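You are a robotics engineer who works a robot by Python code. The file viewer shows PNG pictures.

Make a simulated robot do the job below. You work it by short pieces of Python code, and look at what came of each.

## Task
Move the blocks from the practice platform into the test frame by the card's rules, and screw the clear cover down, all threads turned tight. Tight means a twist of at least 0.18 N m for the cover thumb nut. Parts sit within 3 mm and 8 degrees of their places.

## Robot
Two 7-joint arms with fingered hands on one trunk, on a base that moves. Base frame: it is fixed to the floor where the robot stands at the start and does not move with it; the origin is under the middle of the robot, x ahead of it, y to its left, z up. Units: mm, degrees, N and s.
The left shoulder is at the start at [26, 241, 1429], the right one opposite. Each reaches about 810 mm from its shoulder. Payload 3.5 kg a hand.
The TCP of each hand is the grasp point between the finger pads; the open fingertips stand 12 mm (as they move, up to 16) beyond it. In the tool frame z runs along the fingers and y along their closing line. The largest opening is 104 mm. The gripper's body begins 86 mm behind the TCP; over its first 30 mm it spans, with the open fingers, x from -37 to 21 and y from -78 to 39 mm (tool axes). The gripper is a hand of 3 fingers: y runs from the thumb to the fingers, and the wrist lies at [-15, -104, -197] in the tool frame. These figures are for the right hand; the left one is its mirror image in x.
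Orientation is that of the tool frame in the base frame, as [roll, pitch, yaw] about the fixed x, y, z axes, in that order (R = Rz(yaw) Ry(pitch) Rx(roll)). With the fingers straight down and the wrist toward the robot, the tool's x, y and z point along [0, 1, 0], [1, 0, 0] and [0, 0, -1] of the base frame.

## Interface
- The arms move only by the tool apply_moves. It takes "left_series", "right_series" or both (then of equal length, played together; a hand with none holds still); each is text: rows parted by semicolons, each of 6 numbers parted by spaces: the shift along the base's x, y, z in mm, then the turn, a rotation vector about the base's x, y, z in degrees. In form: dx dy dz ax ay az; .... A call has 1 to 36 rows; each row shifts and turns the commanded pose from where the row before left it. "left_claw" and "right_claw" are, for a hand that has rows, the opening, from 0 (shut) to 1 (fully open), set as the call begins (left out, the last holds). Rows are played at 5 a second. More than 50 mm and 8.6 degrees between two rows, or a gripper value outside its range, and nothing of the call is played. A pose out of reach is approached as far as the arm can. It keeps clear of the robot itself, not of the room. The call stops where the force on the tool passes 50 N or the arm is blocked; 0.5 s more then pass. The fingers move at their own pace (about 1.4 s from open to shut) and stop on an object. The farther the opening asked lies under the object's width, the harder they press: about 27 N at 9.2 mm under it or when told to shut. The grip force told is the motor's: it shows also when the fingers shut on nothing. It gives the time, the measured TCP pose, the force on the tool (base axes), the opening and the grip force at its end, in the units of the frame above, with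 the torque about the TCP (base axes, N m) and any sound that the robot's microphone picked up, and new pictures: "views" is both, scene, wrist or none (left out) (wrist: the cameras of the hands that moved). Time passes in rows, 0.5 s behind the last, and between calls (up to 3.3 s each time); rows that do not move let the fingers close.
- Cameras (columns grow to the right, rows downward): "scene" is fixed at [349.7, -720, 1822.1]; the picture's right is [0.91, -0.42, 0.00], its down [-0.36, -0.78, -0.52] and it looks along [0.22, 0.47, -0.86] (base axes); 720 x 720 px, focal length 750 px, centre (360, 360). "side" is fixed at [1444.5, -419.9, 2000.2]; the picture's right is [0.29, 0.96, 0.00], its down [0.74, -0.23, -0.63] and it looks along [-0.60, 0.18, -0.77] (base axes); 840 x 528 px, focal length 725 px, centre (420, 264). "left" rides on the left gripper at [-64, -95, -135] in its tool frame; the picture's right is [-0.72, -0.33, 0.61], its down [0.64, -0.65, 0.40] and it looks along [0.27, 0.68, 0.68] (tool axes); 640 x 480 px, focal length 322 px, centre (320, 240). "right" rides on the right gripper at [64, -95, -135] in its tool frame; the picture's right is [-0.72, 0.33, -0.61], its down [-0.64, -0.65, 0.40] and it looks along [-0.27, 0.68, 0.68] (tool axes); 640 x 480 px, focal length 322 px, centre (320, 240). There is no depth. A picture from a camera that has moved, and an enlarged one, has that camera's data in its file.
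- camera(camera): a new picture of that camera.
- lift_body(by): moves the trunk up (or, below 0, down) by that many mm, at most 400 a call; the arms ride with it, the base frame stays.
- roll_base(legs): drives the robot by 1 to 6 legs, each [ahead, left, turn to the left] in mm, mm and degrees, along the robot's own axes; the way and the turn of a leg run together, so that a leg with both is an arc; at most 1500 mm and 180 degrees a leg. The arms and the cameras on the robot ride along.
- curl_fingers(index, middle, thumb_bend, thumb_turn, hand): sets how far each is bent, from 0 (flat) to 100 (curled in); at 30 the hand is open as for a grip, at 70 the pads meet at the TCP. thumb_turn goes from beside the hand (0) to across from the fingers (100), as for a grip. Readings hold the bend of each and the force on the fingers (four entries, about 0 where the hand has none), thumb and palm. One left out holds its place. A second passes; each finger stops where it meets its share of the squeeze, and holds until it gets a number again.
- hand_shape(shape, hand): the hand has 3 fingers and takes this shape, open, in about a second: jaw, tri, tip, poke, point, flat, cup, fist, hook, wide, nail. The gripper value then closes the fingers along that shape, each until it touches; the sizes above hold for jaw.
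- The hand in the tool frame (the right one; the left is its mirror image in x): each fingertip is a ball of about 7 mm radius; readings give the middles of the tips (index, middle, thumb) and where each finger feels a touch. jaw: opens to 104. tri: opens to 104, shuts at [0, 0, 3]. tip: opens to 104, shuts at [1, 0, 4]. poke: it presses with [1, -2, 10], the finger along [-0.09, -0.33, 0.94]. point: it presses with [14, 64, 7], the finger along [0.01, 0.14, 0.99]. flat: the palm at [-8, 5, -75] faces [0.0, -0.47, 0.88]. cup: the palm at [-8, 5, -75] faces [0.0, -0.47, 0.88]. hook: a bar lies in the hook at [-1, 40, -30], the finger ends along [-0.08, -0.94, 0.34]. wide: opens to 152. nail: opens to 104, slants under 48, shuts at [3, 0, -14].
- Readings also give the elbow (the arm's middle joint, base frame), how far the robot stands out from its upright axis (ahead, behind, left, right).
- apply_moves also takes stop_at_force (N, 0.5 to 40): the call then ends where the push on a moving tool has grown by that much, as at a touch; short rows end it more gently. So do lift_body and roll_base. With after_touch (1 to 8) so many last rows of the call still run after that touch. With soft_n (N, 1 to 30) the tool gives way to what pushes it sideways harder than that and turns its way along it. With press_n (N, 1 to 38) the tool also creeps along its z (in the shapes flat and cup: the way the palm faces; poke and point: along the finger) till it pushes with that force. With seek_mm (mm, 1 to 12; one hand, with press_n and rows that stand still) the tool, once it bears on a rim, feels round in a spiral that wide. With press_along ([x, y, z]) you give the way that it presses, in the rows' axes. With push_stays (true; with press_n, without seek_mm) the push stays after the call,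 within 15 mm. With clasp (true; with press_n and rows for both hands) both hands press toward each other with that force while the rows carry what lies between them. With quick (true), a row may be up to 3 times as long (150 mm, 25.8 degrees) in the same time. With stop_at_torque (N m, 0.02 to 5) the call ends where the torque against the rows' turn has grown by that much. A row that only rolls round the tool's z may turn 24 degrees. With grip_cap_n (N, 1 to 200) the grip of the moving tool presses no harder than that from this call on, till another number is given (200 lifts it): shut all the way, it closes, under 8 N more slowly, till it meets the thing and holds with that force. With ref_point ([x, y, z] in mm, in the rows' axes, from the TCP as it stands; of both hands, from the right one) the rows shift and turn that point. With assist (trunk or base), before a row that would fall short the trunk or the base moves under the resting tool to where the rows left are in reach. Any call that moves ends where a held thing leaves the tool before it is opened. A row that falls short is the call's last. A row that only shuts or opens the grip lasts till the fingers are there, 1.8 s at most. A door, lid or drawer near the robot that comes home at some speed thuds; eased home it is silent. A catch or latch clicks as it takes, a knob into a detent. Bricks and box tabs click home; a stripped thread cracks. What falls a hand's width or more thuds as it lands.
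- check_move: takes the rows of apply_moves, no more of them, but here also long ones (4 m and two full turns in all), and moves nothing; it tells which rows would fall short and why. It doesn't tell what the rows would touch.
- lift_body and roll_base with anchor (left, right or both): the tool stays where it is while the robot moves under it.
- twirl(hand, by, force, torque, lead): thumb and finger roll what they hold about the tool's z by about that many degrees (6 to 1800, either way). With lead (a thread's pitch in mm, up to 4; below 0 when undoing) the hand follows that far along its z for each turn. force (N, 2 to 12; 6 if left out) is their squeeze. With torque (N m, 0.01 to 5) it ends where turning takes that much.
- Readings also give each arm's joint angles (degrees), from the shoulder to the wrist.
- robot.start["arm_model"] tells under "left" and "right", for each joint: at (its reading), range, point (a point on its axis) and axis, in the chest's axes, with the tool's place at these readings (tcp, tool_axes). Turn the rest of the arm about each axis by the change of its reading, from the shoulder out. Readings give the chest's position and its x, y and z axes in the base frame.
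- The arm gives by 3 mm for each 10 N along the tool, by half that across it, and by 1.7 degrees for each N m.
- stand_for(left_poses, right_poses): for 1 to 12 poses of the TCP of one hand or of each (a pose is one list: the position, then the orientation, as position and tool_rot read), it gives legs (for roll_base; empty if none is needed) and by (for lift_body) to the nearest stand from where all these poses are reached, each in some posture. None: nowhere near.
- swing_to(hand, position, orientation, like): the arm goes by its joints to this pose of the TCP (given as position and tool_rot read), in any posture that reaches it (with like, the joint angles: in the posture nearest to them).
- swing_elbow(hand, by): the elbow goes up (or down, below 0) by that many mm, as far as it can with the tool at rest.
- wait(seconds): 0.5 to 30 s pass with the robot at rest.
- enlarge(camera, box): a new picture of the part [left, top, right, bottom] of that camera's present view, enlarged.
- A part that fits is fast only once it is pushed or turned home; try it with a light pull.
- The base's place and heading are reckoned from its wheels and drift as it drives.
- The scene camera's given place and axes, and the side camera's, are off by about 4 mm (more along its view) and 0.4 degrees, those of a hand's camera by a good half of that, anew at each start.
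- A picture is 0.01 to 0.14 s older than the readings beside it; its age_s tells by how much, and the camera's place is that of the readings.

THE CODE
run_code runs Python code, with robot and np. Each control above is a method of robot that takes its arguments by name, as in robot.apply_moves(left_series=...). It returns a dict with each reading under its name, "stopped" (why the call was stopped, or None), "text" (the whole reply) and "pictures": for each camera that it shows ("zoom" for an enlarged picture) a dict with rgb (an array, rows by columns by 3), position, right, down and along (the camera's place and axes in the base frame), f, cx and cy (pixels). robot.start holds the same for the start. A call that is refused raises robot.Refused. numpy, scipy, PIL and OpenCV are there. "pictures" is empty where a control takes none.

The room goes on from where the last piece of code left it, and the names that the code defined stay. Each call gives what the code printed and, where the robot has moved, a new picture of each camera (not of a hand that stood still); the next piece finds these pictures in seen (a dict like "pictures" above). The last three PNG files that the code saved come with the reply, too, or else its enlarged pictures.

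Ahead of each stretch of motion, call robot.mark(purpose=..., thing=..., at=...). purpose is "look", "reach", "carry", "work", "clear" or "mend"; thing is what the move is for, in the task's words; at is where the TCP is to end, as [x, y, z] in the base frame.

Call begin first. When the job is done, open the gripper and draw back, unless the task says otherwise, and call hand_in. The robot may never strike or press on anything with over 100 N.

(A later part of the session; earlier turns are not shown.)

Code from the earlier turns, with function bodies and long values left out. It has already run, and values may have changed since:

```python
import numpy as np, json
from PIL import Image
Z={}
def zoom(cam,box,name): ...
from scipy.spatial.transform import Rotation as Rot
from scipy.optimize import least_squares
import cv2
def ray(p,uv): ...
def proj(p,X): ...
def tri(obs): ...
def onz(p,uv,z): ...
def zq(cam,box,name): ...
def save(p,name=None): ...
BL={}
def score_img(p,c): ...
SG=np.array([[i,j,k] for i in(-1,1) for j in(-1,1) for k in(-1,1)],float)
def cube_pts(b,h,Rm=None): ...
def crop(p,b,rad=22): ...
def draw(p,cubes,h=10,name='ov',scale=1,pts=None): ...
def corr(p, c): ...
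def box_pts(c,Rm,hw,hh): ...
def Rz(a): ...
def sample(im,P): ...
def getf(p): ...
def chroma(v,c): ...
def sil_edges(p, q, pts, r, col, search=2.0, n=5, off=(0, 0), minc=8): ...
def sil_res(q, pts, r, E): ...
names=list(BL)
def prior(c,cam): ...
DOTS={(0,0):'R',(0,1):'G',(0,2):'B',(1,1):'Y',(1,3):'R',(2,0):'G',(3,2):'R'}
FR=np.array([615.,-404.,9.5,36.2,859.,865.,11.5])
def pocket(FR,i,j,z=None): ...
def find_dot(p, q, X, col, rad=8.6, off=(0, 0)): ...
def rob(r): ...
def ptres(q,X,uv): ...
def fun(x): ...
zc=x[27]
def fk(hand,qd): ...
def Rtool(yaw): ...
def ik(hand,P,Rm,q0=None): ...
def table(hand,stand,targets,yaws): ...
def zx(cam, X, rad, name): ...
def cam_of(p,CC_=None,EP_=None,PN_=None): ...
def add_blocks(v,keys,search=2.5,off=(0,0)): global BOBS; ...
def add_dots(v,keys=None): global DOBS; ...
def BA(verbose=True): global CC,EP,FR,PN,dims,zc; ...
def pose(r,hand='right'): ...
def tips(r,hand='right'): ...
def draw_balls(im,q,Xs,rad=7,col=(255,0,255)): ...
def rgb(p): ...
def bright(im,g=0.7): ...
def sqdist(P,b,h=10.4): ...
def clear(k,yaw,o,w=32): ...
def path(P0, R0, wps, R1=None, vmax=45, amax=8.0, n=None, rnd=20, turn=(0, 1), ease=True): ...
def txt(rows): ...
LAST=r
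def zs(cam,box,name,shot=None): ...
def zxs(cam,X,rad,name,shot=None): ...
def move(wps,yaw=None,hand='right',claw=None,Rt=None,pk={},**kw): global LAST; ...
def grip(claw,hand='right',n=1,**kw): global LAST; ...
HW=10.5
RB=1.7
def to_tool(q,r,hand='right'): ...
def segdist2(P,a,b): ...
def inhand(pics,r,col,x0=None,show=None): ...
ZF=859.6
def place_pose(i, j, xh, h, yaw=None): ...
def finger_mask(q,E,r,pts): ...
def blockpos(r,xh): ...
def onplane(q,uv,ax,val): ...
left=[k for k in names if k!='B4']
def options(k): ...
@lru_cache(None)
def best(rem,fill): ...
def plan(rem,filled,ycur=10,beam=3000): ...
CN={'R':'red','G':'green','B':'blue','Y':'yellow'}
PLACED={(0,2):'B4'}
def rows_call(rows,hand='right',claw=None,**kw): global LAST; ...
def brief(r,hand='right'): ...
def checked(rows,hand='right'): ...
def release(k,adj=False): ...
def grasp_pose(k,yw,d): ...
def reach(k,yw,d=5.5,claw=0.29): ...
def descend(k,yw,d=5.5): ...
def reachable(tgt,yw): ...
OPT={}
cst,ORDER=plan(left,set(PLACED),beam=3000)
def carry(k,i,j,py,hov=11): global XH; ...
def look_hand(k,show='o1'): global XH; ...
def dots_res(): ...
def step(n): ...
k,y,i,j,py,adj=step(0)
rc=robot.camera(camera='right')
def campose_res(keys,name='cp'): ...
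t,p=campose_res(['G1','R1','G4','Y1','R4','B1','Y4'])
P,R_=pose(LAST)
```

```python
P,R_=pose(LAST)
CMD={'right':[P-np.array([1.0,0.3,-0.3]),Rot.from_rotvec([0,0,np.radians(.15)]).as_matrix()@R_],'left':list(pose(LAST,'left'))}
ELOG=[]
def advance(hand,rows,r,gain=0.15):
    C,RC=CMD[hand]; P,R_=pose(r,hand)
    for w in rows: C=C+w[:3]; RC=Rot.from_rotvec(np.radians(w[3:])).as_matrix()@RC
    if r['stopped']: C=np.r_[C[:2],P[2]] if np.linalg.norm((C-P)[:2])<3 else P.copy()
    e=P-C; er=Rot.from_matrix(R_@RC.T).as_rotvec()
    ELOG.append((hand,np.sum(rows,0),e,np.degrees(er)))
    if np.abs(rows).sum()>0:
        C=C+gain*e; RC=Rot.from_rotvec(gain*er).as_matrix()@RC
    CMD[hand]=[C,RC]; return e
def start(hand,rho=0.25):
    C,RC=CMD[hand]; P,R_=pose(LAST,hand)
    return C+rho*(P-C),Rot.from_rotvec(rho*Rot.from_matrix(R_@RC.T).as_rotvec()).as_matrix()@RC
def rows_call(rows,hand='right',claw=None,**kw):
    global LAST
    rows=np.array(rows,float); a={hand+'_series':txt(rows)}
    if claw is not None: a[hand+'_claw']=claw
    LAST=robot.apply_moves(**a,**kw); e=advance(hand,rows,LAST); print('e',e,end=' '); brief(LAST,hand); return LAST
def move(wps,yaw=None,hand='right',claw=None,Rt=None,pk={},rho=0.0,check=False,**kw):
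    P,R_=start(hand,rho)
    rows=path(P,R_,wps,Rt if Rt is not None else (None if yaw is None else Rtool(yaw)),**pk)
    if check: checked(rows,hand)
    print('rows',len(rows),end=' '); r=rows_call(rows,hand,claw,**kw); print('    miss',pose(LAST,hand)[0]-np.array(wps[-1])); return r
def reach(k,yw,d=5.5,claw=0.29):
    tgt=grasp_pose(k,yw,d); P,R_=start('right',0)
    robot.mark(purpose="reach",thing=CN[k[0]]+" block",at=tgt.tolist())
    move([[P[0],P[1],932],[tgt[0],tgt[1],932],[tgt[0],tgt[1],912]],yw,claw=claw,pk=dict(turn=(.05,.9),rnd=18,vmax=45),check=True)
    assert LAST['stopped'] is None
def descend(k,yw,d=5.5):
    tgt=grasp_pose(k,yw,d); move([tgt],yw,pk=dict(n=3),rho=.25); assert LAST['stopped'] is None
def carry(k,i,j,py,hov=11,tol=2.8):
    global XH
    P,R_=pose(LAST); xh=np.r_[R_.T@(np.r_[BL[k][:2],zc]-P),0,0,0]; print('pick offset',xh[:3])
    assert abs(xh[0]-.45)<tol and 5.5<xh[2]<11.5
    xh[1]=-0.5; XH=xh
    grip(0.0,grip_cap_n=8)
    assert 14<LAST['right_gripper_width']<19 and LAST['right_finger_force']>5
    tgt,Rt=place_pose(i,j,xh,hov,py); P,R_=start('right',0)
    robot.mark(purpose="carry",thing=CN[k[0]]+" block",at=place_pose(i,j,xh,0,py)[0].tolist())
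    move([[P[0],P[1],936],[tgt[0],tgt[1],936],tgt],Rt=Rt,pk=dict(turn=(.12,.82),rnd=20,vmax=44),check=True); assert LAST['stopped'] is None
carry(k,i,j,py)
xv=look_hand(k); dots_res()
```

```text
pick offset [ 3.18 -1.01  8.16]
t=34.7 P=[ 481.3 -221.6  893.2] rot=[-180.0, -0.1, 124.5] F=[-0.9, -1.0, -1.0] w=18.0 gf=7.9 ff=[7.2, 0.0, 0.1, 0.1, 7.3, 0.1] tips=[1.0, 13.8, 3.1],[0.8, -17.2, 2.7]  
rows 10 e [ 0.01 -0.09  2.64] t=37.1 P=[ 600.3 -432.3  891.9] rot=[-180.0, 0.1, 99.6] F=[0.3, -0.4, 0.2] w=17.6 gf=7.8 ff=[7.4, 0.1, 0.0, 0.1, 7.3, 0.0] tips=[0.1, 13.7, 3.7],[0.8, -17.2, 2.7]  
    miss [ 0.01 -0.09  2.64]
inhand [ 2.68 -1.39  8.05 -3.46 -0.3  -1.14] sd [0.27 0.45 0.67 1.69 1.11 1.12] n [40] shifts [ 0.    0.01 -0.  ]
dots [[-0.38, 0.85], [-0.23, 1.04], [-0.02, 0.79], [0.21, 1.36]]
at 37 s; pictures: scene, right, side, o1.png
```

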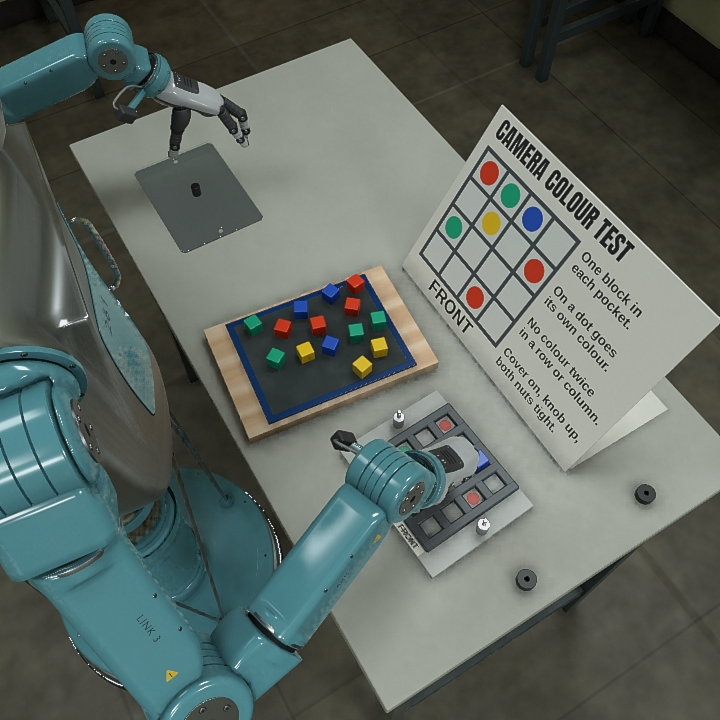

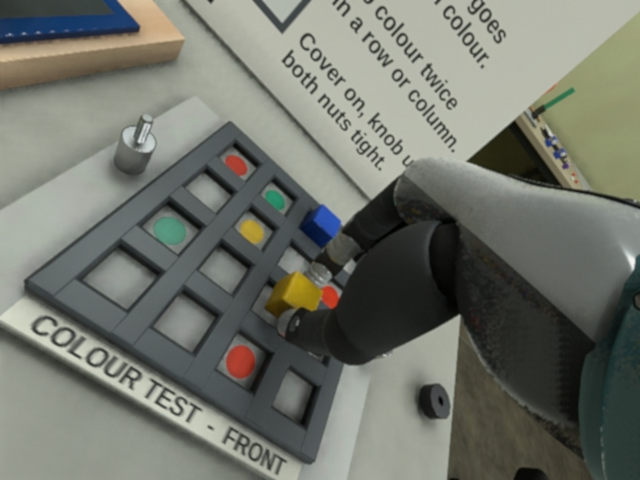

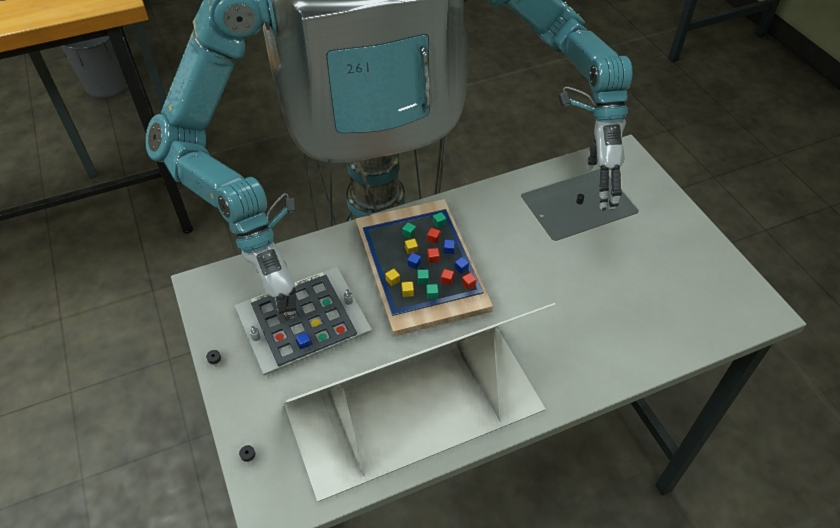

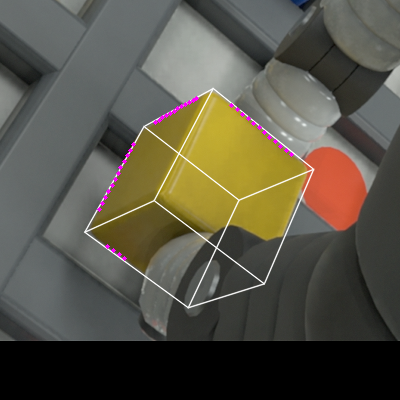

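```python
DOFF=np.array([-0.1,0.6,0])
def lower(k,i,j,py,xv,h=-2.0,force=3):
    xh=np.r_[0.7*xv[:3]+0.3*XH[:3],0,0,0.6*xv[5]]
    tgt,Rt=place_pose(i,j,xh,0,py); tgt=tgt+DOFF
    robot.mark(purpose="carry",thing=CN[k[0]]+" block",at=(tgt+[0,0,max(h,0)]).tolist())
    move([tgt+[0,0,8.5],tgt+[0,0,h]],Rt=Rt,pk=dict(n=4 if h<1 else 3,rnd=2,turn=(0,.4),ease=False),rho=.25,stop_at_force=force)
    o=Rz(FR[2]).T@(blockpos(LAST,xh)-pocket(FR,i,j,ZF+HW)-DOFF); print('block vs pocket',o); return o
def fit_block(k,b0,pics,full=False):
    x=np.r_[b0[:3],0,0,b0[3]]; Q=[cam_of(p) for p in pics]
    mk=lambda x:box_pts(x[:3],Rz(x[5])@Rot.from_rotvec(np.radians([x[3],x[4],0])).as_matrix(),HW-RB,HW-RB)
    xp=x.copy()
    for se in (3,2,1.5):
        O=[]
        for p,q in zip(pics,Q):
            pts=mk(x); E=sil_edges(p,q,pts,RB,k[0],search=se,n=10)
            if len(E):
                a,b=E[:,0].astype(int),E[:,1].astype(int)
                E=E[(SG[a,2]>0)&(SG[b,2]>0)|((SG[a,2]!=SG[b,2]))]
            O.append(E)
        def f(x):
            pts=mk(x); res=np.concatenate([sil_res(q,pts,RB,E) for q,E in zip(Q,O) if len(E)]+[[0]])/.3
            return np.r_[np.sign(res)*np.sqrt(np.log1p(res**2)),(x-xp)/np.array([3,3,3,4,4,6])]
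        x=least_squares(f,x).x
    return x,[len(E) for E in O]
def check_placed(keys=None,show='o2'):
    a=zs('scene',[355,395,525,565],'ck_sc'); b=zs('side',[235,275,375,363],'ck_sd')
    for (i,j),k_ in PLACED.items():
        if keys and (i,j) not in keys: continue
        x,n=fit_block(k_,np.r_[pocket(FR,i,j,ZF+HW),FR[2]],[a,b])
        print('  placed',(i,j),k_,Rz(FR[2]).T@(x[:3]-pocket(FR,i,j,ZF+HW)),x[3:]-[0,0,FR[2]],n)
    A=cv2.resize(rgb(a),(528,528),interpolation=cv2.INTER_AREA); Image.fromarray(bright(np.hstack([A,rgb(b)]),.8)).save(show+'.png')
o=lower(k,i,j,py,xv); assert o[2]<3.5
release(k); PLACED[(i,j)]=k
k,y,i,j,py,adj=step(1)
reach(k,y); check_placed(); descend(k,y); carry(k,i,j,py)
xv=look_hand(k); dots_res()
```

```text
rows 4 e [ 0.19 -0.04  0.  ] t=38.7 P=[ 600.9 -431.2  879.5] rot=[-180.0, 0.1, 99.1] F=[0.8, -0.7, 0.8] w=17.7 gf=7.8 ff=[7.7, 0.0, 0.0, 0.1, 7.5, 0.0] tips=[0.1, 13.7, 3.7],[0.8, -17.2, 2.7] stopped in row 4 (right hand): the force on the tool changed by as much as was asked; the  
    miss [ 0.19 -0.02  3.32]
block vs pocket [ 0.17 -0.07  1.31]
e [-1.34 -1.83 -2.6 ] t=40.6 P=[ 599.4 -433.   896.9] rot=[-180.0, 0.1, 99.1] F=[0.0, 0.8, -0.1] w=26.9 gf=0.0 ff=[0.0, 0.0, 0.0, 0.0, 0.1, 0.0] tips=[0.2, 21.8, 4.1],[0.1, -21.0, 3.2]  
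rows 12 e [-0.76  1.45  0.9 ] t=45.3 P=[542.  -90.1 912.9] rot=[180.0, 0.3, 67.7] F=[0.5, 0.8, 0.3] w=29.6 gf=0.0 ff=[0.1, 0.0, 0.1, 0.0, 0.0, 0.0] tips=[0.3, 20.8, 3.7],[-0.3, -22.8, 3.6]  
    miss [-0.76  1.45  0.9 ]
  placed (0, 2) B4 [-0.02 -0.44  0.22] [-0.01 -0.06  0.25] [40, 40]
  placed (2, 2) Y4 [-0.42 -0.63  0.23] [ 0.   -0.26  0.9 ] [40, 40]
rows 3 e [ 2.08 -0.84 -1.56] t=46.4 P=[545.  -92.7 891.2] rot=[180.0, 0.2, 67.7] F=[-0.3, 0.0, 0.7] w=29.6 gf=0.0 ff=[0.1, 0.0, 0.0, 0.0, 0.1, 0.1] tips=[0.3, 20.8, 3.7],[-0.3, -22.8, 3.6]  
    miss [ 2.24 -1.15 -1.75]
pick offset [ 0.68 -3.11  6.65]
t=47.7 P=[544.8 -92.5 891.5] rot=[-180.0, 0.1, 67.8] F=[-0.4, -0.2, -0.1] w=19.4 gf=8.2 ff=[7.1, 0.0, 0.1, 0.0, 7.1, 0.0] tips=[0.8, 14.3, 4.1],[-0.5, -15.6, 1.8]  
Traceback (most recent call last):
  File "code38", line 36, in <module>
    reach(k,y); check_placed(); descend(k,y); carry(k,i,j,py)
                                              ~~~~~^^^^^^^^^^
  File "code37", line 40, in carry
    assert 14<LAST['right_gripper_width']<19 and LAST['right_finger_force']>5
           ^^^^^^^^^^^^^^^^^^^^^^^^^^^^^^^^^^^^^^^^^^^^^^^^^^^^^^^^^^^^^^^^^^
AssertionError
at 48 s; pictures: scene, right, side, o2.png
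```

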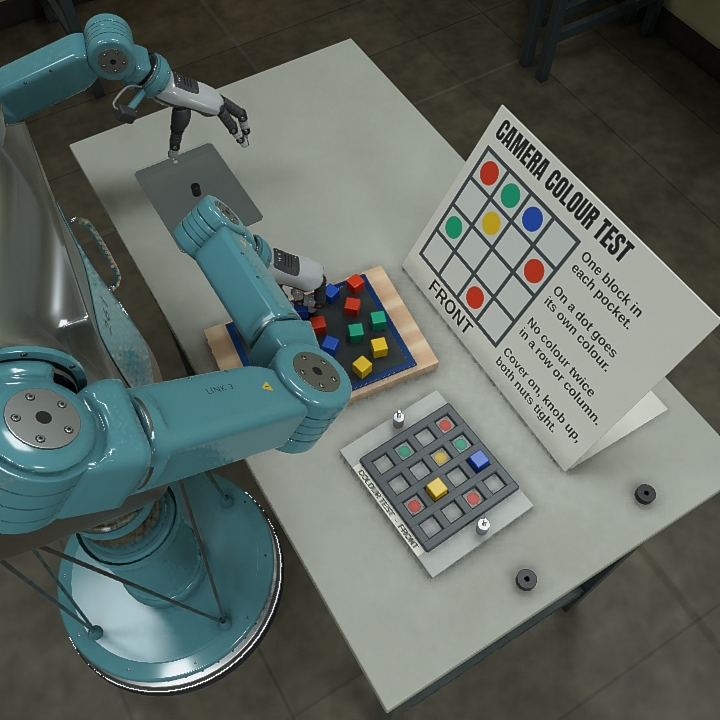

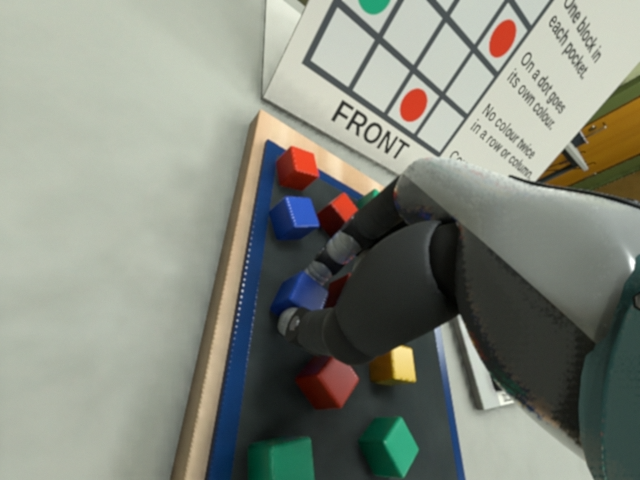

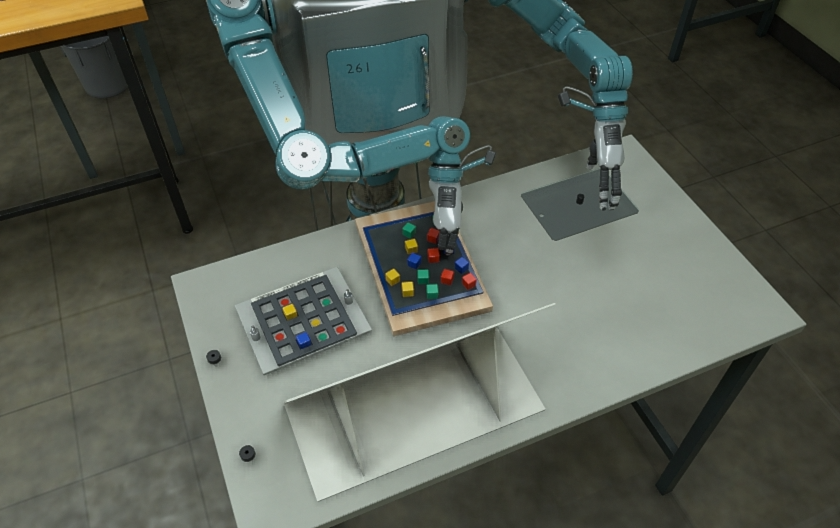

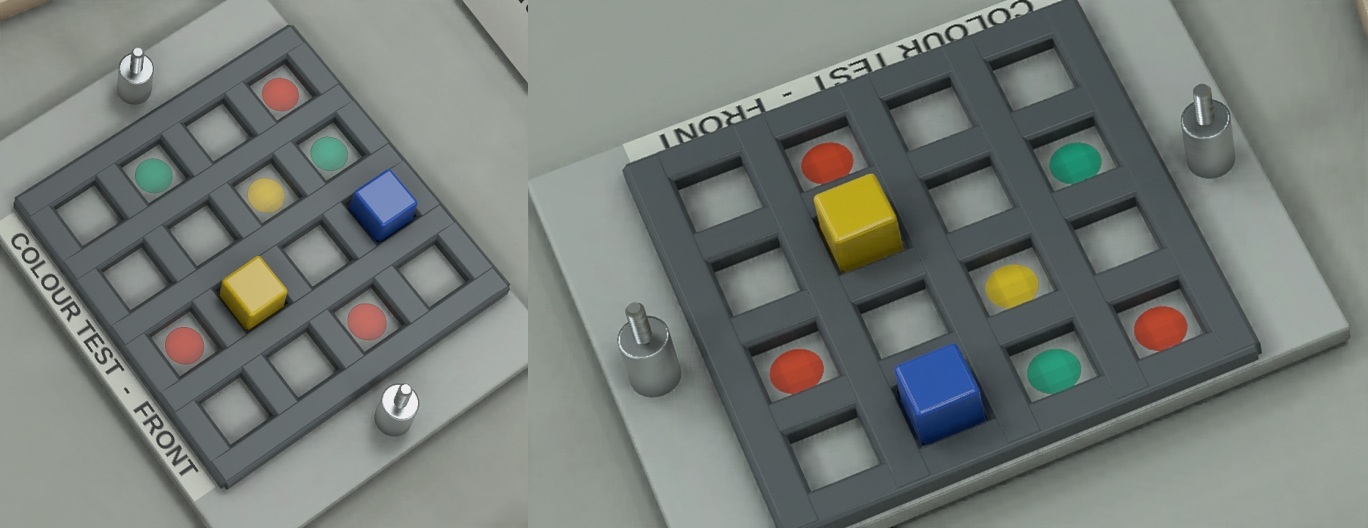

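```python
def descend(k,yw,d=5.5):
    tgt=grasp_pose(k,yw,d); move([tgt],yw,pk=dict(n=3),rho=0); assert LAST['stopped'] is None
def pinch(k,tol=3.5):
    global XH
    P,R_=pose(LAST); xh=np.r_[R_.T@(np.r_[BL[k][:2],zc]-P),0,0,0]; print('pick offset',xh[:3])
    assert abs(xh[0]-.45)<tol and 5.0<xh[2]<11.5
    xh[1]=-0.8; XH=xh
    grip(0.0,grip_cap_n=8)
    assert 14<LAST['right_gripper_width']<22 and LAST['right_finger_force']>5
def carry(k,i,j,py,hov=10):
    tgt,Rt=place_pose(i,j,XH,hov,py); P,R_=start('right',0); tgt=tgt+DOFF
    robot.mark(purpose="carry",thing=CN[k[0]]+" block",at=place_pose(i,j,XH,0,py)[0].tolist())
    move([[P[0],P[1],938],[tgt[0],tgt[1],938],tgt],Rt=Rt,pk=dict(turn=(.12,.82),rnd=20,vmax=44),check=True); assert LAST['stopped'] is None
def lower(k,i,j,py,xv,h=-2.0,force=3):
    xh=np.r_[0.7*xv[:3]+0.3*XH[:3],0,0,0.6*xv[5]]
    tgt,Rt=place_pose(i,j,xh,0,py); tgt=tgt+DOFF
    robot.mark(purpose="carry",thing=CN[k[0]]+" block",at=(tgt+[0,0,max(h,0)]).tolist())
    move([tgt+[0,0,8.5],tgt+[0,0,h]],Rt=Rt,pk=dict(n=4 if h<1 else 3,rnd=2,turn=(0,.4),ease=False),rho=0.1,stop_at_force=force)
    o=Rz(FR[2]).T@(blockpos(LAST,xh)-pocket(FR,i,j,ZF+HW)-DOFF); print('block vs pocket',o); return o
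carry(k,i,j,py)
xv=look_hand(k); dots_res()
```

```text
rows 11 e [ 2.1   0.01 -0.65] t=50.4 P=[ 625.4 -351.9  886.1] rot=[-179.8, -0.3, 99.7] F=[0.3, -0.5, -0.2] w=19.5 gf=8.2 ff=[6.8, 0.0, 0.0, 0.1, 6.9, 0.1] tips=[0.3, 15.3, 3.8],[-0.5, -15.6, 1.8]  
    miss [ 2.1   0.01 -0.65]
inhand [-0.05 -0.04  7.03  0.1  -0.01  0.19] sd [0.26 0.44 0.61 2.04 1.13 1.07] n [39] shifts [-0.  0.  0.]
dots [[0.77, 0.11]]
at 50 s; pictures: scene, right, side, o1.png
```

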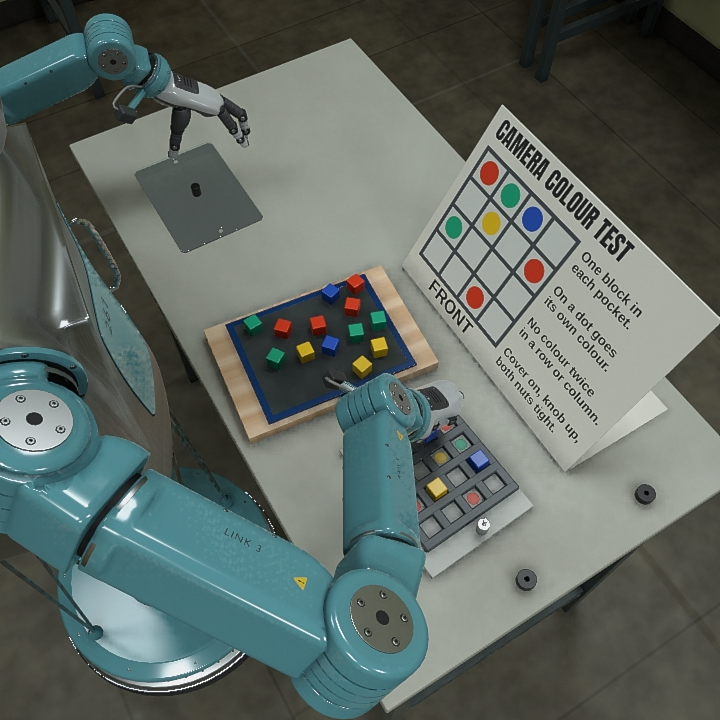

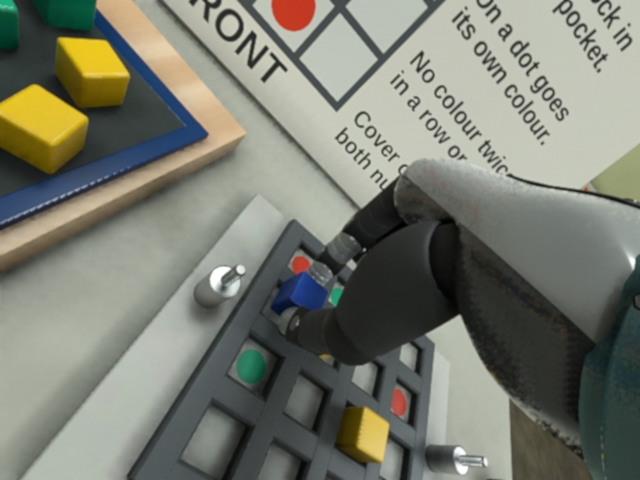

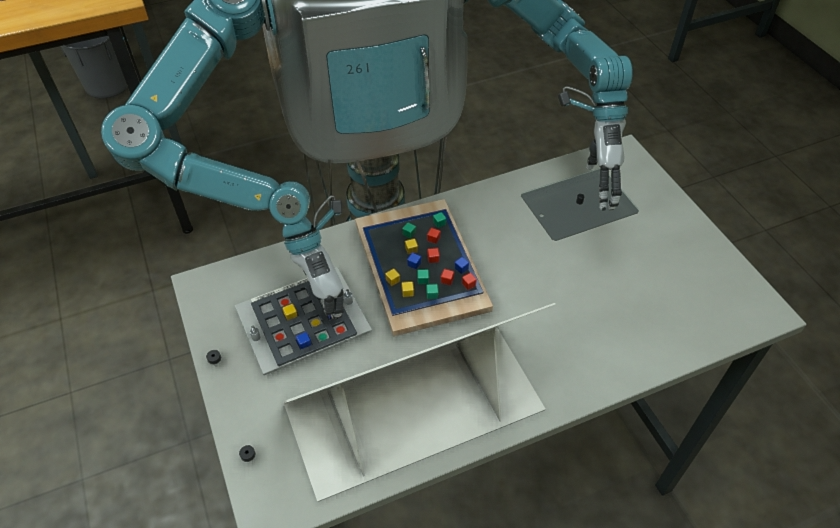

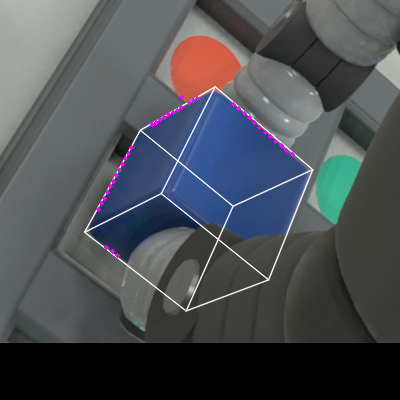

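```python
def lower(k,i,j,py,xv,h=-2.0,force=3,rho=0.25):
    xh=np.r_[0.7*xv[:3]+0.3*XH[:3],0,0,0.6*xv[5]]
    tgt,Rt=place_pose(i,j,xh,0,py); tgt=tgt+DOFF
    robot.mark(purpose="carry",thing=CN[k[0]]+" block",at=(tgt+[0,0,max(h,0)]).tolist())
    move([tgt+[0,0,8.5],tgt+[0,0,h]],Rt=Rt,pk=dict(n=4 if h<1 else 3,rnd=2,turn=(0,.4),ease=False),rho=rho,stop_at_force=force)
    o=Rz(FR[2]).T@(blockpos(LAST,xh)-pocket(FR,i,j,ZF+HW)-DOFF); print('block vs pocket',o); return o
def fetch(n,d=5.5):
    global k,y,i,j,py,adj,xv
    k,y,i,j,py,adj=step(n); print('---',k,y,i,j,py,adj)
    reach(k,y,d); check_placed(keys=[list(PLACED)[-1]]); descend(k,y,d); pinch(k); carry(k,i,j,py,hov=11)
    xv=look_hand(k); dots_res()
def put():
    o=lower(k,i,j,py,xv); assert o[2]<3.5
    release(k); PLACED[(i,j)]=k
put(); fetch(2)
```

```text
rows 4 e [ 1.35 -0.14  0.  ] t=51.6 P=[ 623.8 -351.6  881.3] rot=[-179.9, -0.3, 99.6] F=[0.1, -0.2, -0.4] w=20.0 gf=7.9 ff=[7.2, 0.1, 0.0, 0.0, 7.1, 0.0] tips=[0.3, 15.3, 3.8],[-0.5, -15.6, 1.8] stopped in row 3 (right hand): the force on the tool changed by as much as was asked; the  
    miss [ 0.9  -0.15  6.28]
block vs pocket [ 0.85 -0.26  4.28]
Traceback (most recent call last):
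  File "code40", line 16, in <module>
    put(); fetch(2)
    ~~~^^
  File "code40", line 14, in put
    o=lower(k,i,j,py,xv); assert o[2]<3.5
                                 ^^^^^^^^
AssertionError
at 52 s; pictures: scene, right, side
```

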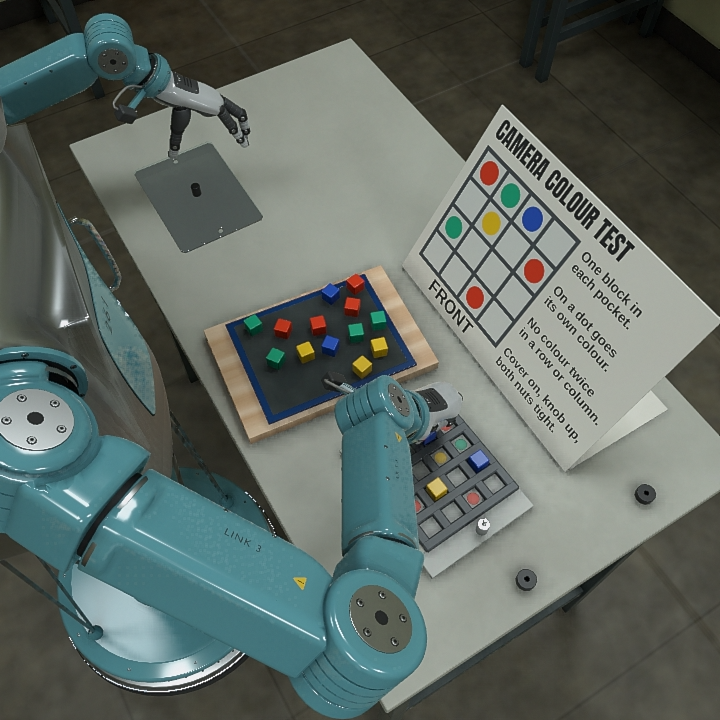

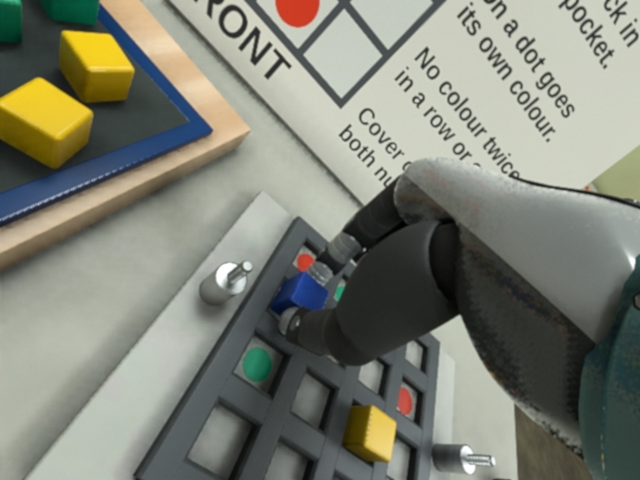

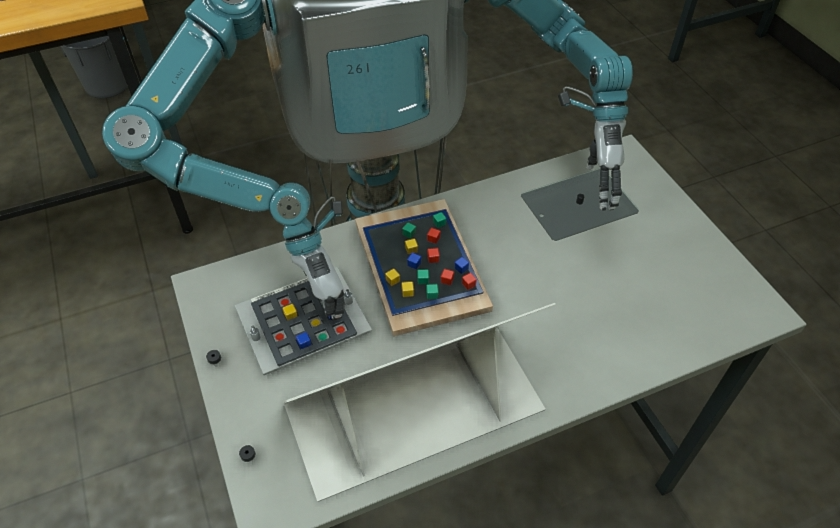

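```python
def finish(o,force=4,h=-1.5):
    xh=np.r_[0.7*xv[:3]+0.3*XH[:3],0,0,0]
    s=-Rz(FR[2])@np.r_[o[:2],0]
    rows_call([[s[0],s[1],-1,0,0,0],[0,0,h-o[2]+1,0,0,0]],stop_at_force=force)
    o=Rz(FR[2]).T@(blockpos(LAST,xh)-pocket(FR,i,j,ZF+HW)-DOFF); print('block vs pocket',o); return o
def put():
    o=lower(k,i,j,py,xv,force=4)
    if o[2]>2.8: o=finish(o)
    assert o[2]<2.8
    release(k); PLACED[(i,j)]=k
o=finish(np.array([0.85,-0.26,4.28])); assert o[2]<2.8
release(k); PLACED[(i,j)]=k
fetch(2)
```

```text
e [0.33 1.36 0.  ] t=52.9 P=[ 622.1 -350.   878.5] rot=[-179.9, -0.3, 99.6] F=[-0.4, -0.7, 1.2] w=19.9 gf=7.7 ff=[8.1, 0.0, 0.1, 0.1, 7.1, 0.0] tips=[-0.1, 14.9, 3.4],[-0.5, -15.6, 1.8] stopped in row 2 (right hand): the force on the tool changed by as much as was asked; the  
block vs pocket [-0.56  1.6   1.48]
e [-0.32 -1.14  0.  ] t=54.6 P=[ 621.5 -352.3  898.5] rot=[-179.9, -0.3, 99.6] F=[-0.1, -1.3, 0.0] w=29.5 gf=0.2 ff=[0.0, 0.0, 0.0, 0.0, 0.1, 0.0] tips=[0.0, 20.1, 3.1],[-0.6, -21.1, 1.6]  
--- G4 39.17836483526765 1 2 99.62134169814358 False
rows 9 e [ 1.43 -0.74 -0.2 ] t=56.9 P=[ 478.  -156.9  911.8] rot=[-179.8, 0.2, 129.2] F=[-0.8, 0.2, 0.2] w=31.9 gf=0.2 ff=[0.1, 0.0, 0.0, 0.0, 0.0, 0.1] tips=[-0.1, 22.5, 3.6],[0.3, -23.7, 2.8]  
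    miss [ 1.43 -0.74 -0.2 ]
  placed (1, 0) B1 [-0.57  0.56  0.17] [0.13 0.23 0.41] [40, 40]
rows 3 e [-0.37  0.86 -1.65] t=57.8 P=[ 476.2 -155.3  891.3] rot=[-179.8, 0.1, 129.2] F=[0.9, 0.2, -0.2] w=31.9 gf=0.0 ff=[0.1, 0.1, 0.0, 0.1, 0.1, 0.1] tips=[-0.1, 22.5, 3.6],[0.3, -23.7, 2.8]  
    miss [-0.37  0.86 -1.65]
pick offset [-0.44 -0.84  6.75]
t=59.3 P=[ 476.5 -155.5  891.7] rot=[-179.8, 0.2, 129.2] F=[0.2, -0.1, 0.5] w=17.2 gf=8.1 ff=[6.5, 0.0, 0.0, 0.0, 6.6, 0.0] tips=[-0.3, 15.3, 3.6],[0.3, -15.6, 3.4]  
rows 12 e [-0.1   1.11 -0.55] t=62.3 P=[ 634.1 -420.7  887.3] rot=[179.9, 0.0, -170.3] F=[-0.2, 1.4, 0.5] w=18.0 gf=8.0 ff=[6.7, 0.0, 0.0, 0.1, 6.6, 0.0] tips=[0.5, 15.5, 3.5],[0.9, -16.0, 3.5]  
    miss [-0.1   1.11 -0.55]
inhand [-0.22 -0.4   9.71  0.66  0.59 -0.3 ] sd [0.27 0.46 0.64 2.13 1.11 1.08] n [37] shifts [-0.   -0.01  0.  ]
dots [[1.03, 0.37], [1.12, 0.51], [1.2, 0.27]]
at 62 s; pictures: scene, right, side, o2.png, o1.png
```

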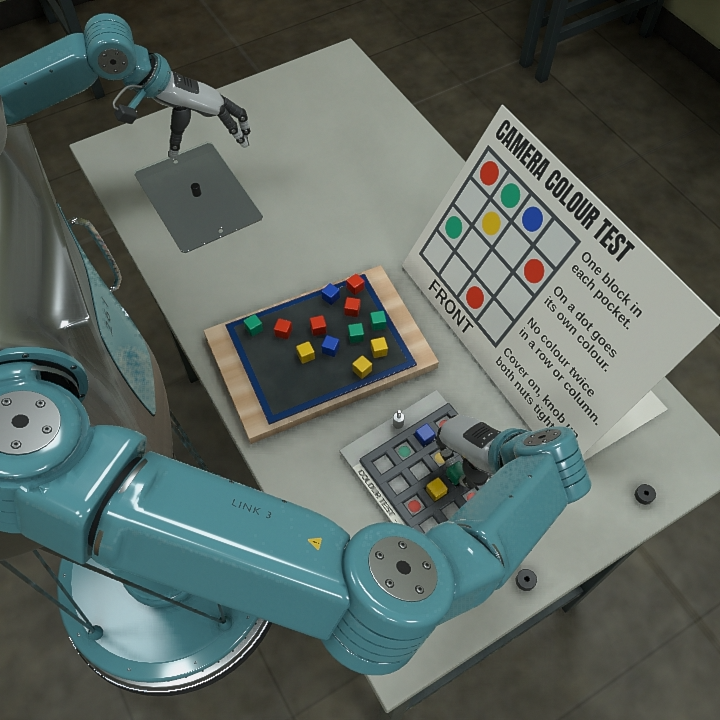

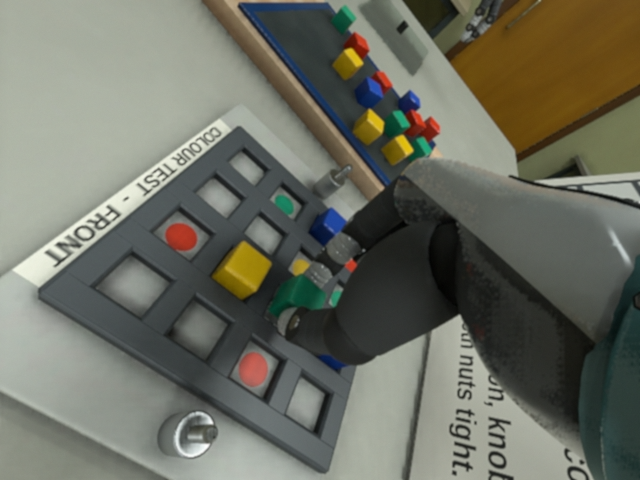

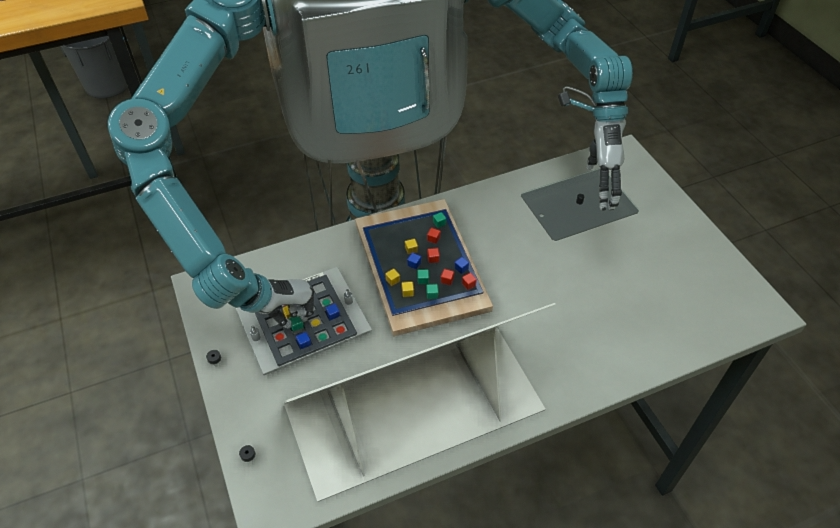

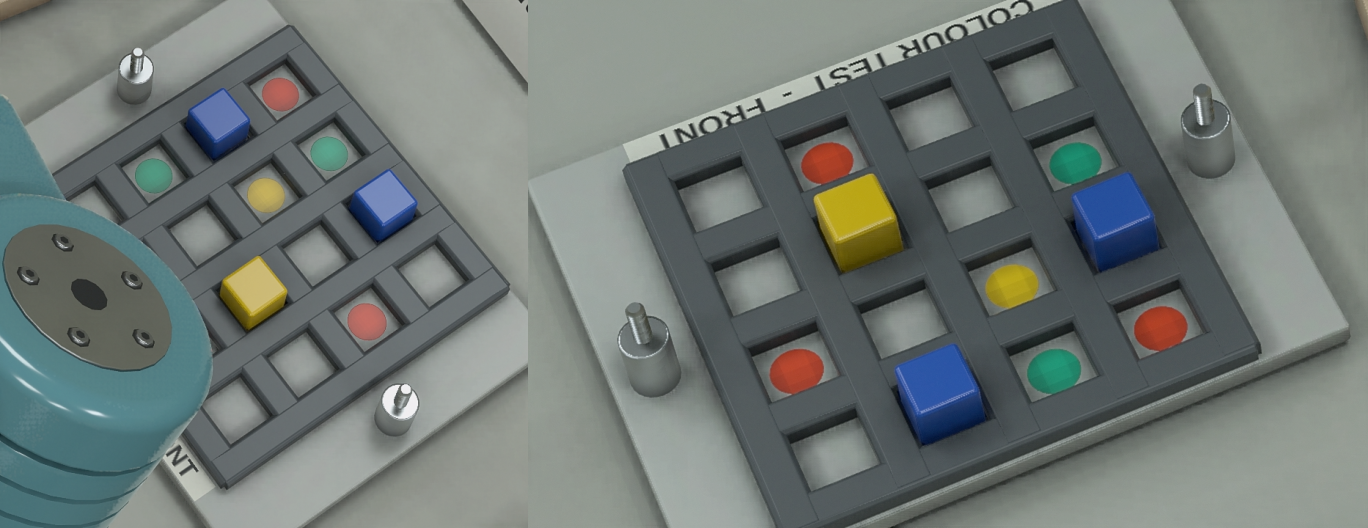

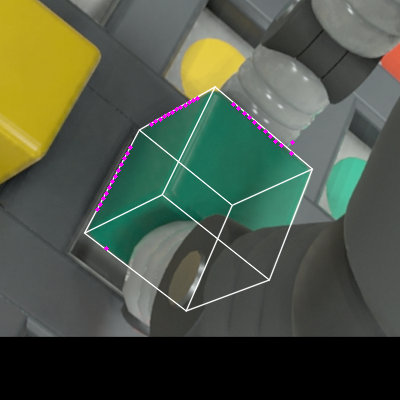

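```python
T=tips(LAST); ps=zxs('side',T[[0,2]].mean(0),20,'sd_h'); pc=zxs('scene',T[[0,2]].mean(0),20,'sc_h')
x2=inhand([Z['hb'],ps,pc],LAST,'G',x0=xv,show='o1')
im=draw_balls(bright(rgb(ps)),cam_of(ps),T[[0,2]]); Image.fromarray(cv2.resize(im[100:400,220:620],None,fx=2.4,fy=2.4,interpolation=cv2.INTER_CUBIC)).save('o2.png')
print(LAST['right_elbow'],LAST['right_joint angles'])
```

```text
inhand [ 0.6  -1.85  7.74 -0.34  0.12 -0.58] sd [0.17 0.27 0.38 0.55 0.66 0.55] n [37, 37, 32] shifts [-0.07 -0.04  0.01  0.9  -0.56 -0.56  0.84 -0.17  0.35]
[427.9, -597.1, 1214.8] [76.6, 46.2, -101.5, 68.4, 129.3, -60.5, -96.4]
at 62 s; pictures: o1.png, o2.png
```

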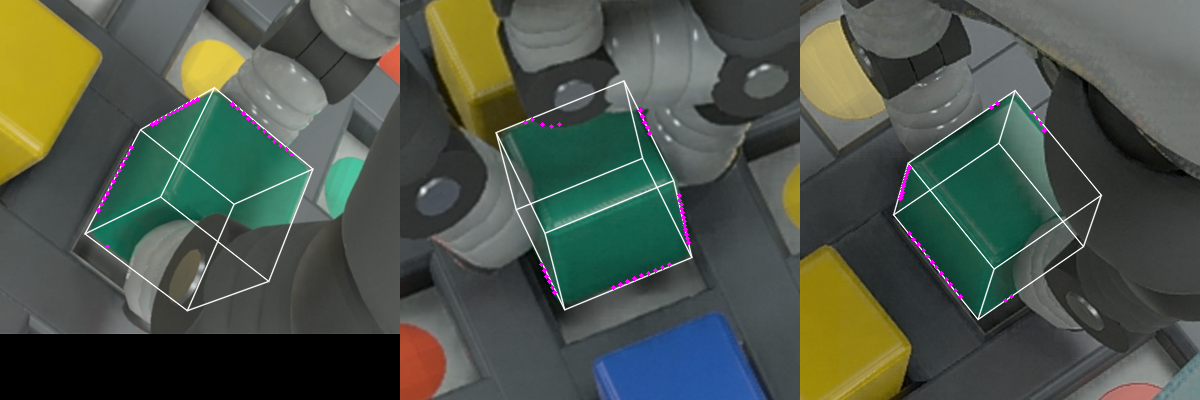

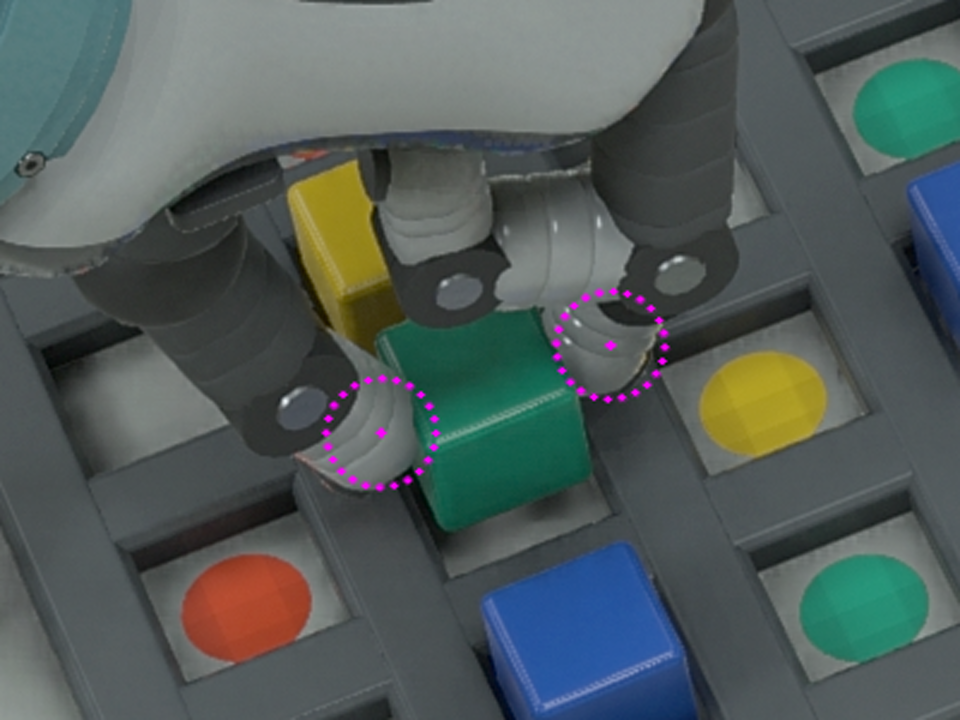

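```python
import inspect
def inhand(pics,r,col,x0=None,show=None):
    t=np.array(r['right_fingertips'],float); ym=(t[0,1]+t[2,1])/2
    x=np.array(x0,float); xp=np.array([x[0],0.5*ym-0.5,x[2],0,0,0])
    Q=[to_tool(cam_of(dict(p,shot=None)),r) for p in pics]
    mk=lambda x:box_pts(x[:3],Rot.from_rotvec(np.radians(x[3:])).as_matrix(),HW-RB,HW-RB)
    for it,se in enumerate([3.5,2.5,1.6,1.4]):
        O=[]
        for p,q in zip(pics,Q):
            E=sil_edges(p,q,mk(x),RB,col,search=se,n=12)
            if len(E): E=E[finger_mask(q,E,r,None)]
            O.append(E)
        def f(y):
            pts=mk(y[:6]); res=[]
            for p,q,E in zip(pics,Q,O):
                if len(E): res.append(sil_res(q,pts+(0 if p['cam']=='right' else y[6:9]),RB,E)/0.3)
            res=np.concatenate(res); res=np.sign(res)*np.sqrt(np.log1p(res**2))
            return np.concatenate([res,(y[:6]-xp)/np.array([.8,.9,.8,4,4,5]),y[6:9]/.6])
        s=least_squares(f,np.r_[x,np.zeros(3)]); x=s.x[:6]
    print('inhand',x,'n',[len(E) for E in O],'shift',s.x[6:])
    if show:
        ims=[]
        for p,q,E in zip(pics,Q,O):
            im=bright(rgb(p)); c=proj(q,x[:3]); sc=q['f']/((x[:3]-q['position'])@q['along']); k=200/(sc*30)
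            M=np.array([[k,0,200-k*(c[0]-.5)],[0,k,200-k*(c[1]-.5)]]); im=cv2.warpAffine(im,M,(400,400),flags=cv2.INTER_CUBIC)
            uv=(proj(q,box_pts(x[:3]+(0 if p['cam']=='right' else s.x[6:9]),Rot.from_rotvec(np.radians(x[3:])).as_matrix(),10.2,10.2))-c)*k+200
            for i in range(8):
                for j in range(i):
                    if np.abs(SG[i]-SG[j]).sum()==2: cv2.line(im,tuple(np.round(uv[i]*16).astype(int)),tuple(np.round(uv[j]*16).astype(int)),(255,255,255),1,cv2.LINE_AA,4)
            for u in (E[:,2:]-c)*k+200: cv2.circle(im,tuple(np.round(u).astype(int)),2,(255,0,255),-1)
            ims.append(im)
        Image.fromarray(np.hstack(ims)).save(show+'.png')
    return x
def look_hand(k,show='o1'):
    pics=[zs('right',[230,240,360,338],'hb',None)]
    if py>50:
        T=tips(LAST)[[0,2]].mean(0); pics+=[zxs('side',T,20,'sd_h')]
    return inhand(pics,LAST,k[0],x0=XH,show=show)
PPOSE={}
def check_placed(keys=None,show='o2'):
    a=zs('scene',[355,395,525,565],'ck_sc'); b=zs('side',[235,275,375,363],'ck_sd'); ok=True
    for (i,j),k_ in PLACED.items():
        if keys and (i,j) not in keys: continue
        x,n=fit_block(k_,np.r_[pocket(FR,i,j,ZF+HW),FR[2]],[a,b]); o=Rz(FR[2]).T@(x[:3]-pocket(FR,i,j,ZF+HW))
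        print('  placed',(i,j),k_,o,x[3:]-[0,0,FR[2]],n); PPOSE[(i,j)]=x
        ok&=abs(o[2]-.2)<1 and np.abs(x[3:5]).max()<3
    A=cv2.resize(rgb(a),(528,528),interpolation=cv2.INTER_AREA); Image.fromarray(bright(np.hstack([A,rgb(b)]),.8)).save(show+'.png')
    return ok
for ij,o_ in {(0,2):(-.02,-.44,.25),(2,2):(-.42,-.63,.9),(1,0):(-.57,.56,.41)}.items():
    PPOSE[ij]=np.r_[pocket(FR,*ij,ZF+HW+.2)+Rz(FR[2])@np.r_[o_[:2],0],0,0,FR[2]+o_[2]]
DOFF=np.array([0.3,0.5,0]); DN=np.zeros(3)
def dots_res():
    # error of the pose reading, from dots and placed blocks in the hand camera
    global DN
    p=zs('right',[0,130,440,460],'hf',None); q0=cam_of(p); D=[]; qt=to_tool(q0,LAST)
    for (a,b),c in DOTS.items():
        if (a,b) in PLACED: continue
        X=pocket(FR,a,b); r_=find_dot(p,q0,X,c)
        if r_ and r_[2]<.1 and abs(r_[1]-8.25)<.25: D.append((X,r_[0]))
    t=np.zeros(3)
    for se in (2.5,1.5):
        O=[]; q=dict(q0,position=q0['position']-t)
        for ij,x in PPOSE.items():
            pts=box_pts(x[:3],Rz(x[5]),HW-RB,HW-RB); u=proj(q,x[:3])
            if not(0<u[0]<640 and 0<u[1]<480): continue
            E=sil_edges(p,q,pts,RB,PLACED[ij][0],search=se,n=6)
            if len(E): E=E[(SG[E[:,0].astype(int),2]>0)|(SG[E[:,1].astype(int),2]>0)]
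            if len(E)>=10: O.append((pts,E))
        def f(t):
            q=dict(q0,position=q0['position']-t)
            r1=[ptres(q,X,uv)/.1 for X,uv in D]+[sil_res(q,pts,RB,E)/.4 for pts,E in O]+[[0]]
            r1=np.concatenate(r1); return np.r_[np.sign(r1)*np.sqrt(np.log1p(r1**2)),(t-DOFF)/.7]
        t=least_squares(f,t).x
    DN=t; print('reading error',t,'from',len(D),'dots',len(O),'blocks')
def lower(k,i,j,py,xv,h=-2.0,force=4):
    xh=np.r_[xv[:3],0,0,0.6*xv[5]]
    tgt,Rt=place_pose(i,j,xh,0,py); u=pose(LAST)[0]-CMD['right'][0]-DN
    tgt=tgt+np.r_[(0.6*DOFF-0.4*u)[:2],0]
    robot.mark(purpose="carry",thing=CN[k[0]]+" block",at=(tgt+[0,0,max(h,0)]).tolist())
    move([tgt+[0,0,8.5],tgt+[0,0,h]],Rt=Rt,pk=dict(n=4 if h<1 else 3,rnd=2,turn=(0,.4),ease=False),rho=0,stop_at_force=force)
    o=Rz(FR[2]).T@(blockpos(LAST,xh)-pocket(FR,i,j,ZF+HW)-np.r_[(DOFF+DN)[:2]/2,0]); print('block vs pocket',o); return o
def finish(o,force=4,h=-1.5):
    s=-0.7*Rz(FR[2])@np.r_[o[:2],0]
    rows_call([[s[0],s[1],-1,0,0,0],[0,0,h-o[2]+1,0,0,0]],stop_at_force=force)
    o=Rz(FR[2]).T@(blockpos(LAST,xv)-pocket(FR,i,j,ZF+HW)-np.r_[(DOFF+DN)[:2]/2,0]); print('block vs pocket',o); return o
def put():
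    o=lower(k,i,j,py,xv)
    if o[2]>4.0: o=finish(o)
    assert o[2]<4.0
    release(k); PLACED[(i,j)]=k
def fetch(n,d=5.0):
    global k,y,i,j,py,adj,xv
    k,y,i,j,py,adj=step(n); print('---',k,round(y),i,j,round(py),adj)
    reach(k,y,d); assert check_placed(keys=[list(PLACED)[-1]]); descend(k,y,d); pinch(k); carry(k,i,j,py,hov=11)
    xv=look_hand(k); dots_res()
xv=x2; dots_res(); put(); fetch(3)
```

```text
reading error [ 1.13  0.53 -0.3 ] from 3 dots 2 blocks
rows 4 e [0.67 1.36 0.  ] t=63.8 P=[ 636.5 -419.7  879.4] rot=[-179.9, 0.1, -170.7] F=[-0.2, 0.1, -0.3] w=18.5 gf=8.1 ff=[7.6, 0.0, 0.1, 0.0, 6.9, 0.1] tips=[0.9, 13.6, 4.1],[0.9, -16.0, 3.5] stopped in row 4 (right hand): the force on the tool changed by as much as was asked; the  
    miss [0.67 1.36 3.56]
block vs pocket [0.8  0.85 1.56]
e [-0.83 -1.34 -1.1 ] t=65.5 P=[ 635.1 -422.2  898.3] rot=[-179.8, 0.2, -170.7] F=[-0.5, 0.3, 0.3] w=28.5 gf=0.1 ff=[0.1, 0.0, 0.0, 0.1, 0.0, 0.0] tips=[0.2, 20.3, 4.1],[0.7, -21.1, 3.5]  
--- G1 101 2 0 100 False
rows 13 e [-0.6   1.74 -0.5 ] t=68.6 P=[466.  -84.9 911.5] rot=[-179.7, -0.2, -168.7] F=[0.7, 0.0, -0.4] w=32.4 gf=0.2 ff=[0.0, 0.0, 0.0, 0.0, 0.0, 0.0] tips=[-0.2, 22.3, 3.5],[-0.2, -23.0, 3.6]  
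    miss [-0.6   1.74 -0.5 ]
  placed (1, 2) G4 [0.69 0.42 0.23] [ 0.31 -0.39  0.06] [40, 40]
rows 3 e [-0.3   0.44 -0.35] t=69.5 P=[466.3 -86.2 893.1] rot=[-179.8, -0.1, -168.7] F=[-0.9, -0.3, 0.3] w=32.4 gf=0.1 ff=[0.0, 0.0, 0.0, 0.0, 0.0, 0.1] tips=[-0.2, 22.3, 3.5],[-0.2, -23.0, 3.6]  
    miss [-0.3   0.44 -0.35]
pick offset [ 0.23 -1.06  8.55]
t=71.0 P=[465.9 -86.1 893. ] rot=[-179.8, -0.1, -168.7] F=[-0.8, -0.5, 0.6] w=17.9 gf=7.9 ff=[6.2, 0.0, 0.1, 0.0, 6.2, 0.0] tips=[1.0, 14.4, 3.3],[-0.6, -15.9, 3.5]  
rows 12 e [0.51 0.52 2.75] t=73.8 P=[ 588.1 -356.1  892.4] rot=[-179.9, -0.1, -170.5] F=[1.1, 0.1, 0.3] w=18.7 gf=8.2 ff=[6.6, 0.0, 0.0, 0.0, 6.6, 0.0] tips=[0.0, 15.0, 4.1],[-0.6, -15.9, 3.5]  
    miss [0.51 0.52 2.75]
inhand [-1.45 -1.71  9.8   0.29  0.38 -0.25] n [33, 15] shift [-0.46  0.32  0.24]
reading error [ 1.44 -1.12 -1.39] from 3 dots 1 blocks
at 74 s; pictures: scene, right, side, o2.png, o1.png
```

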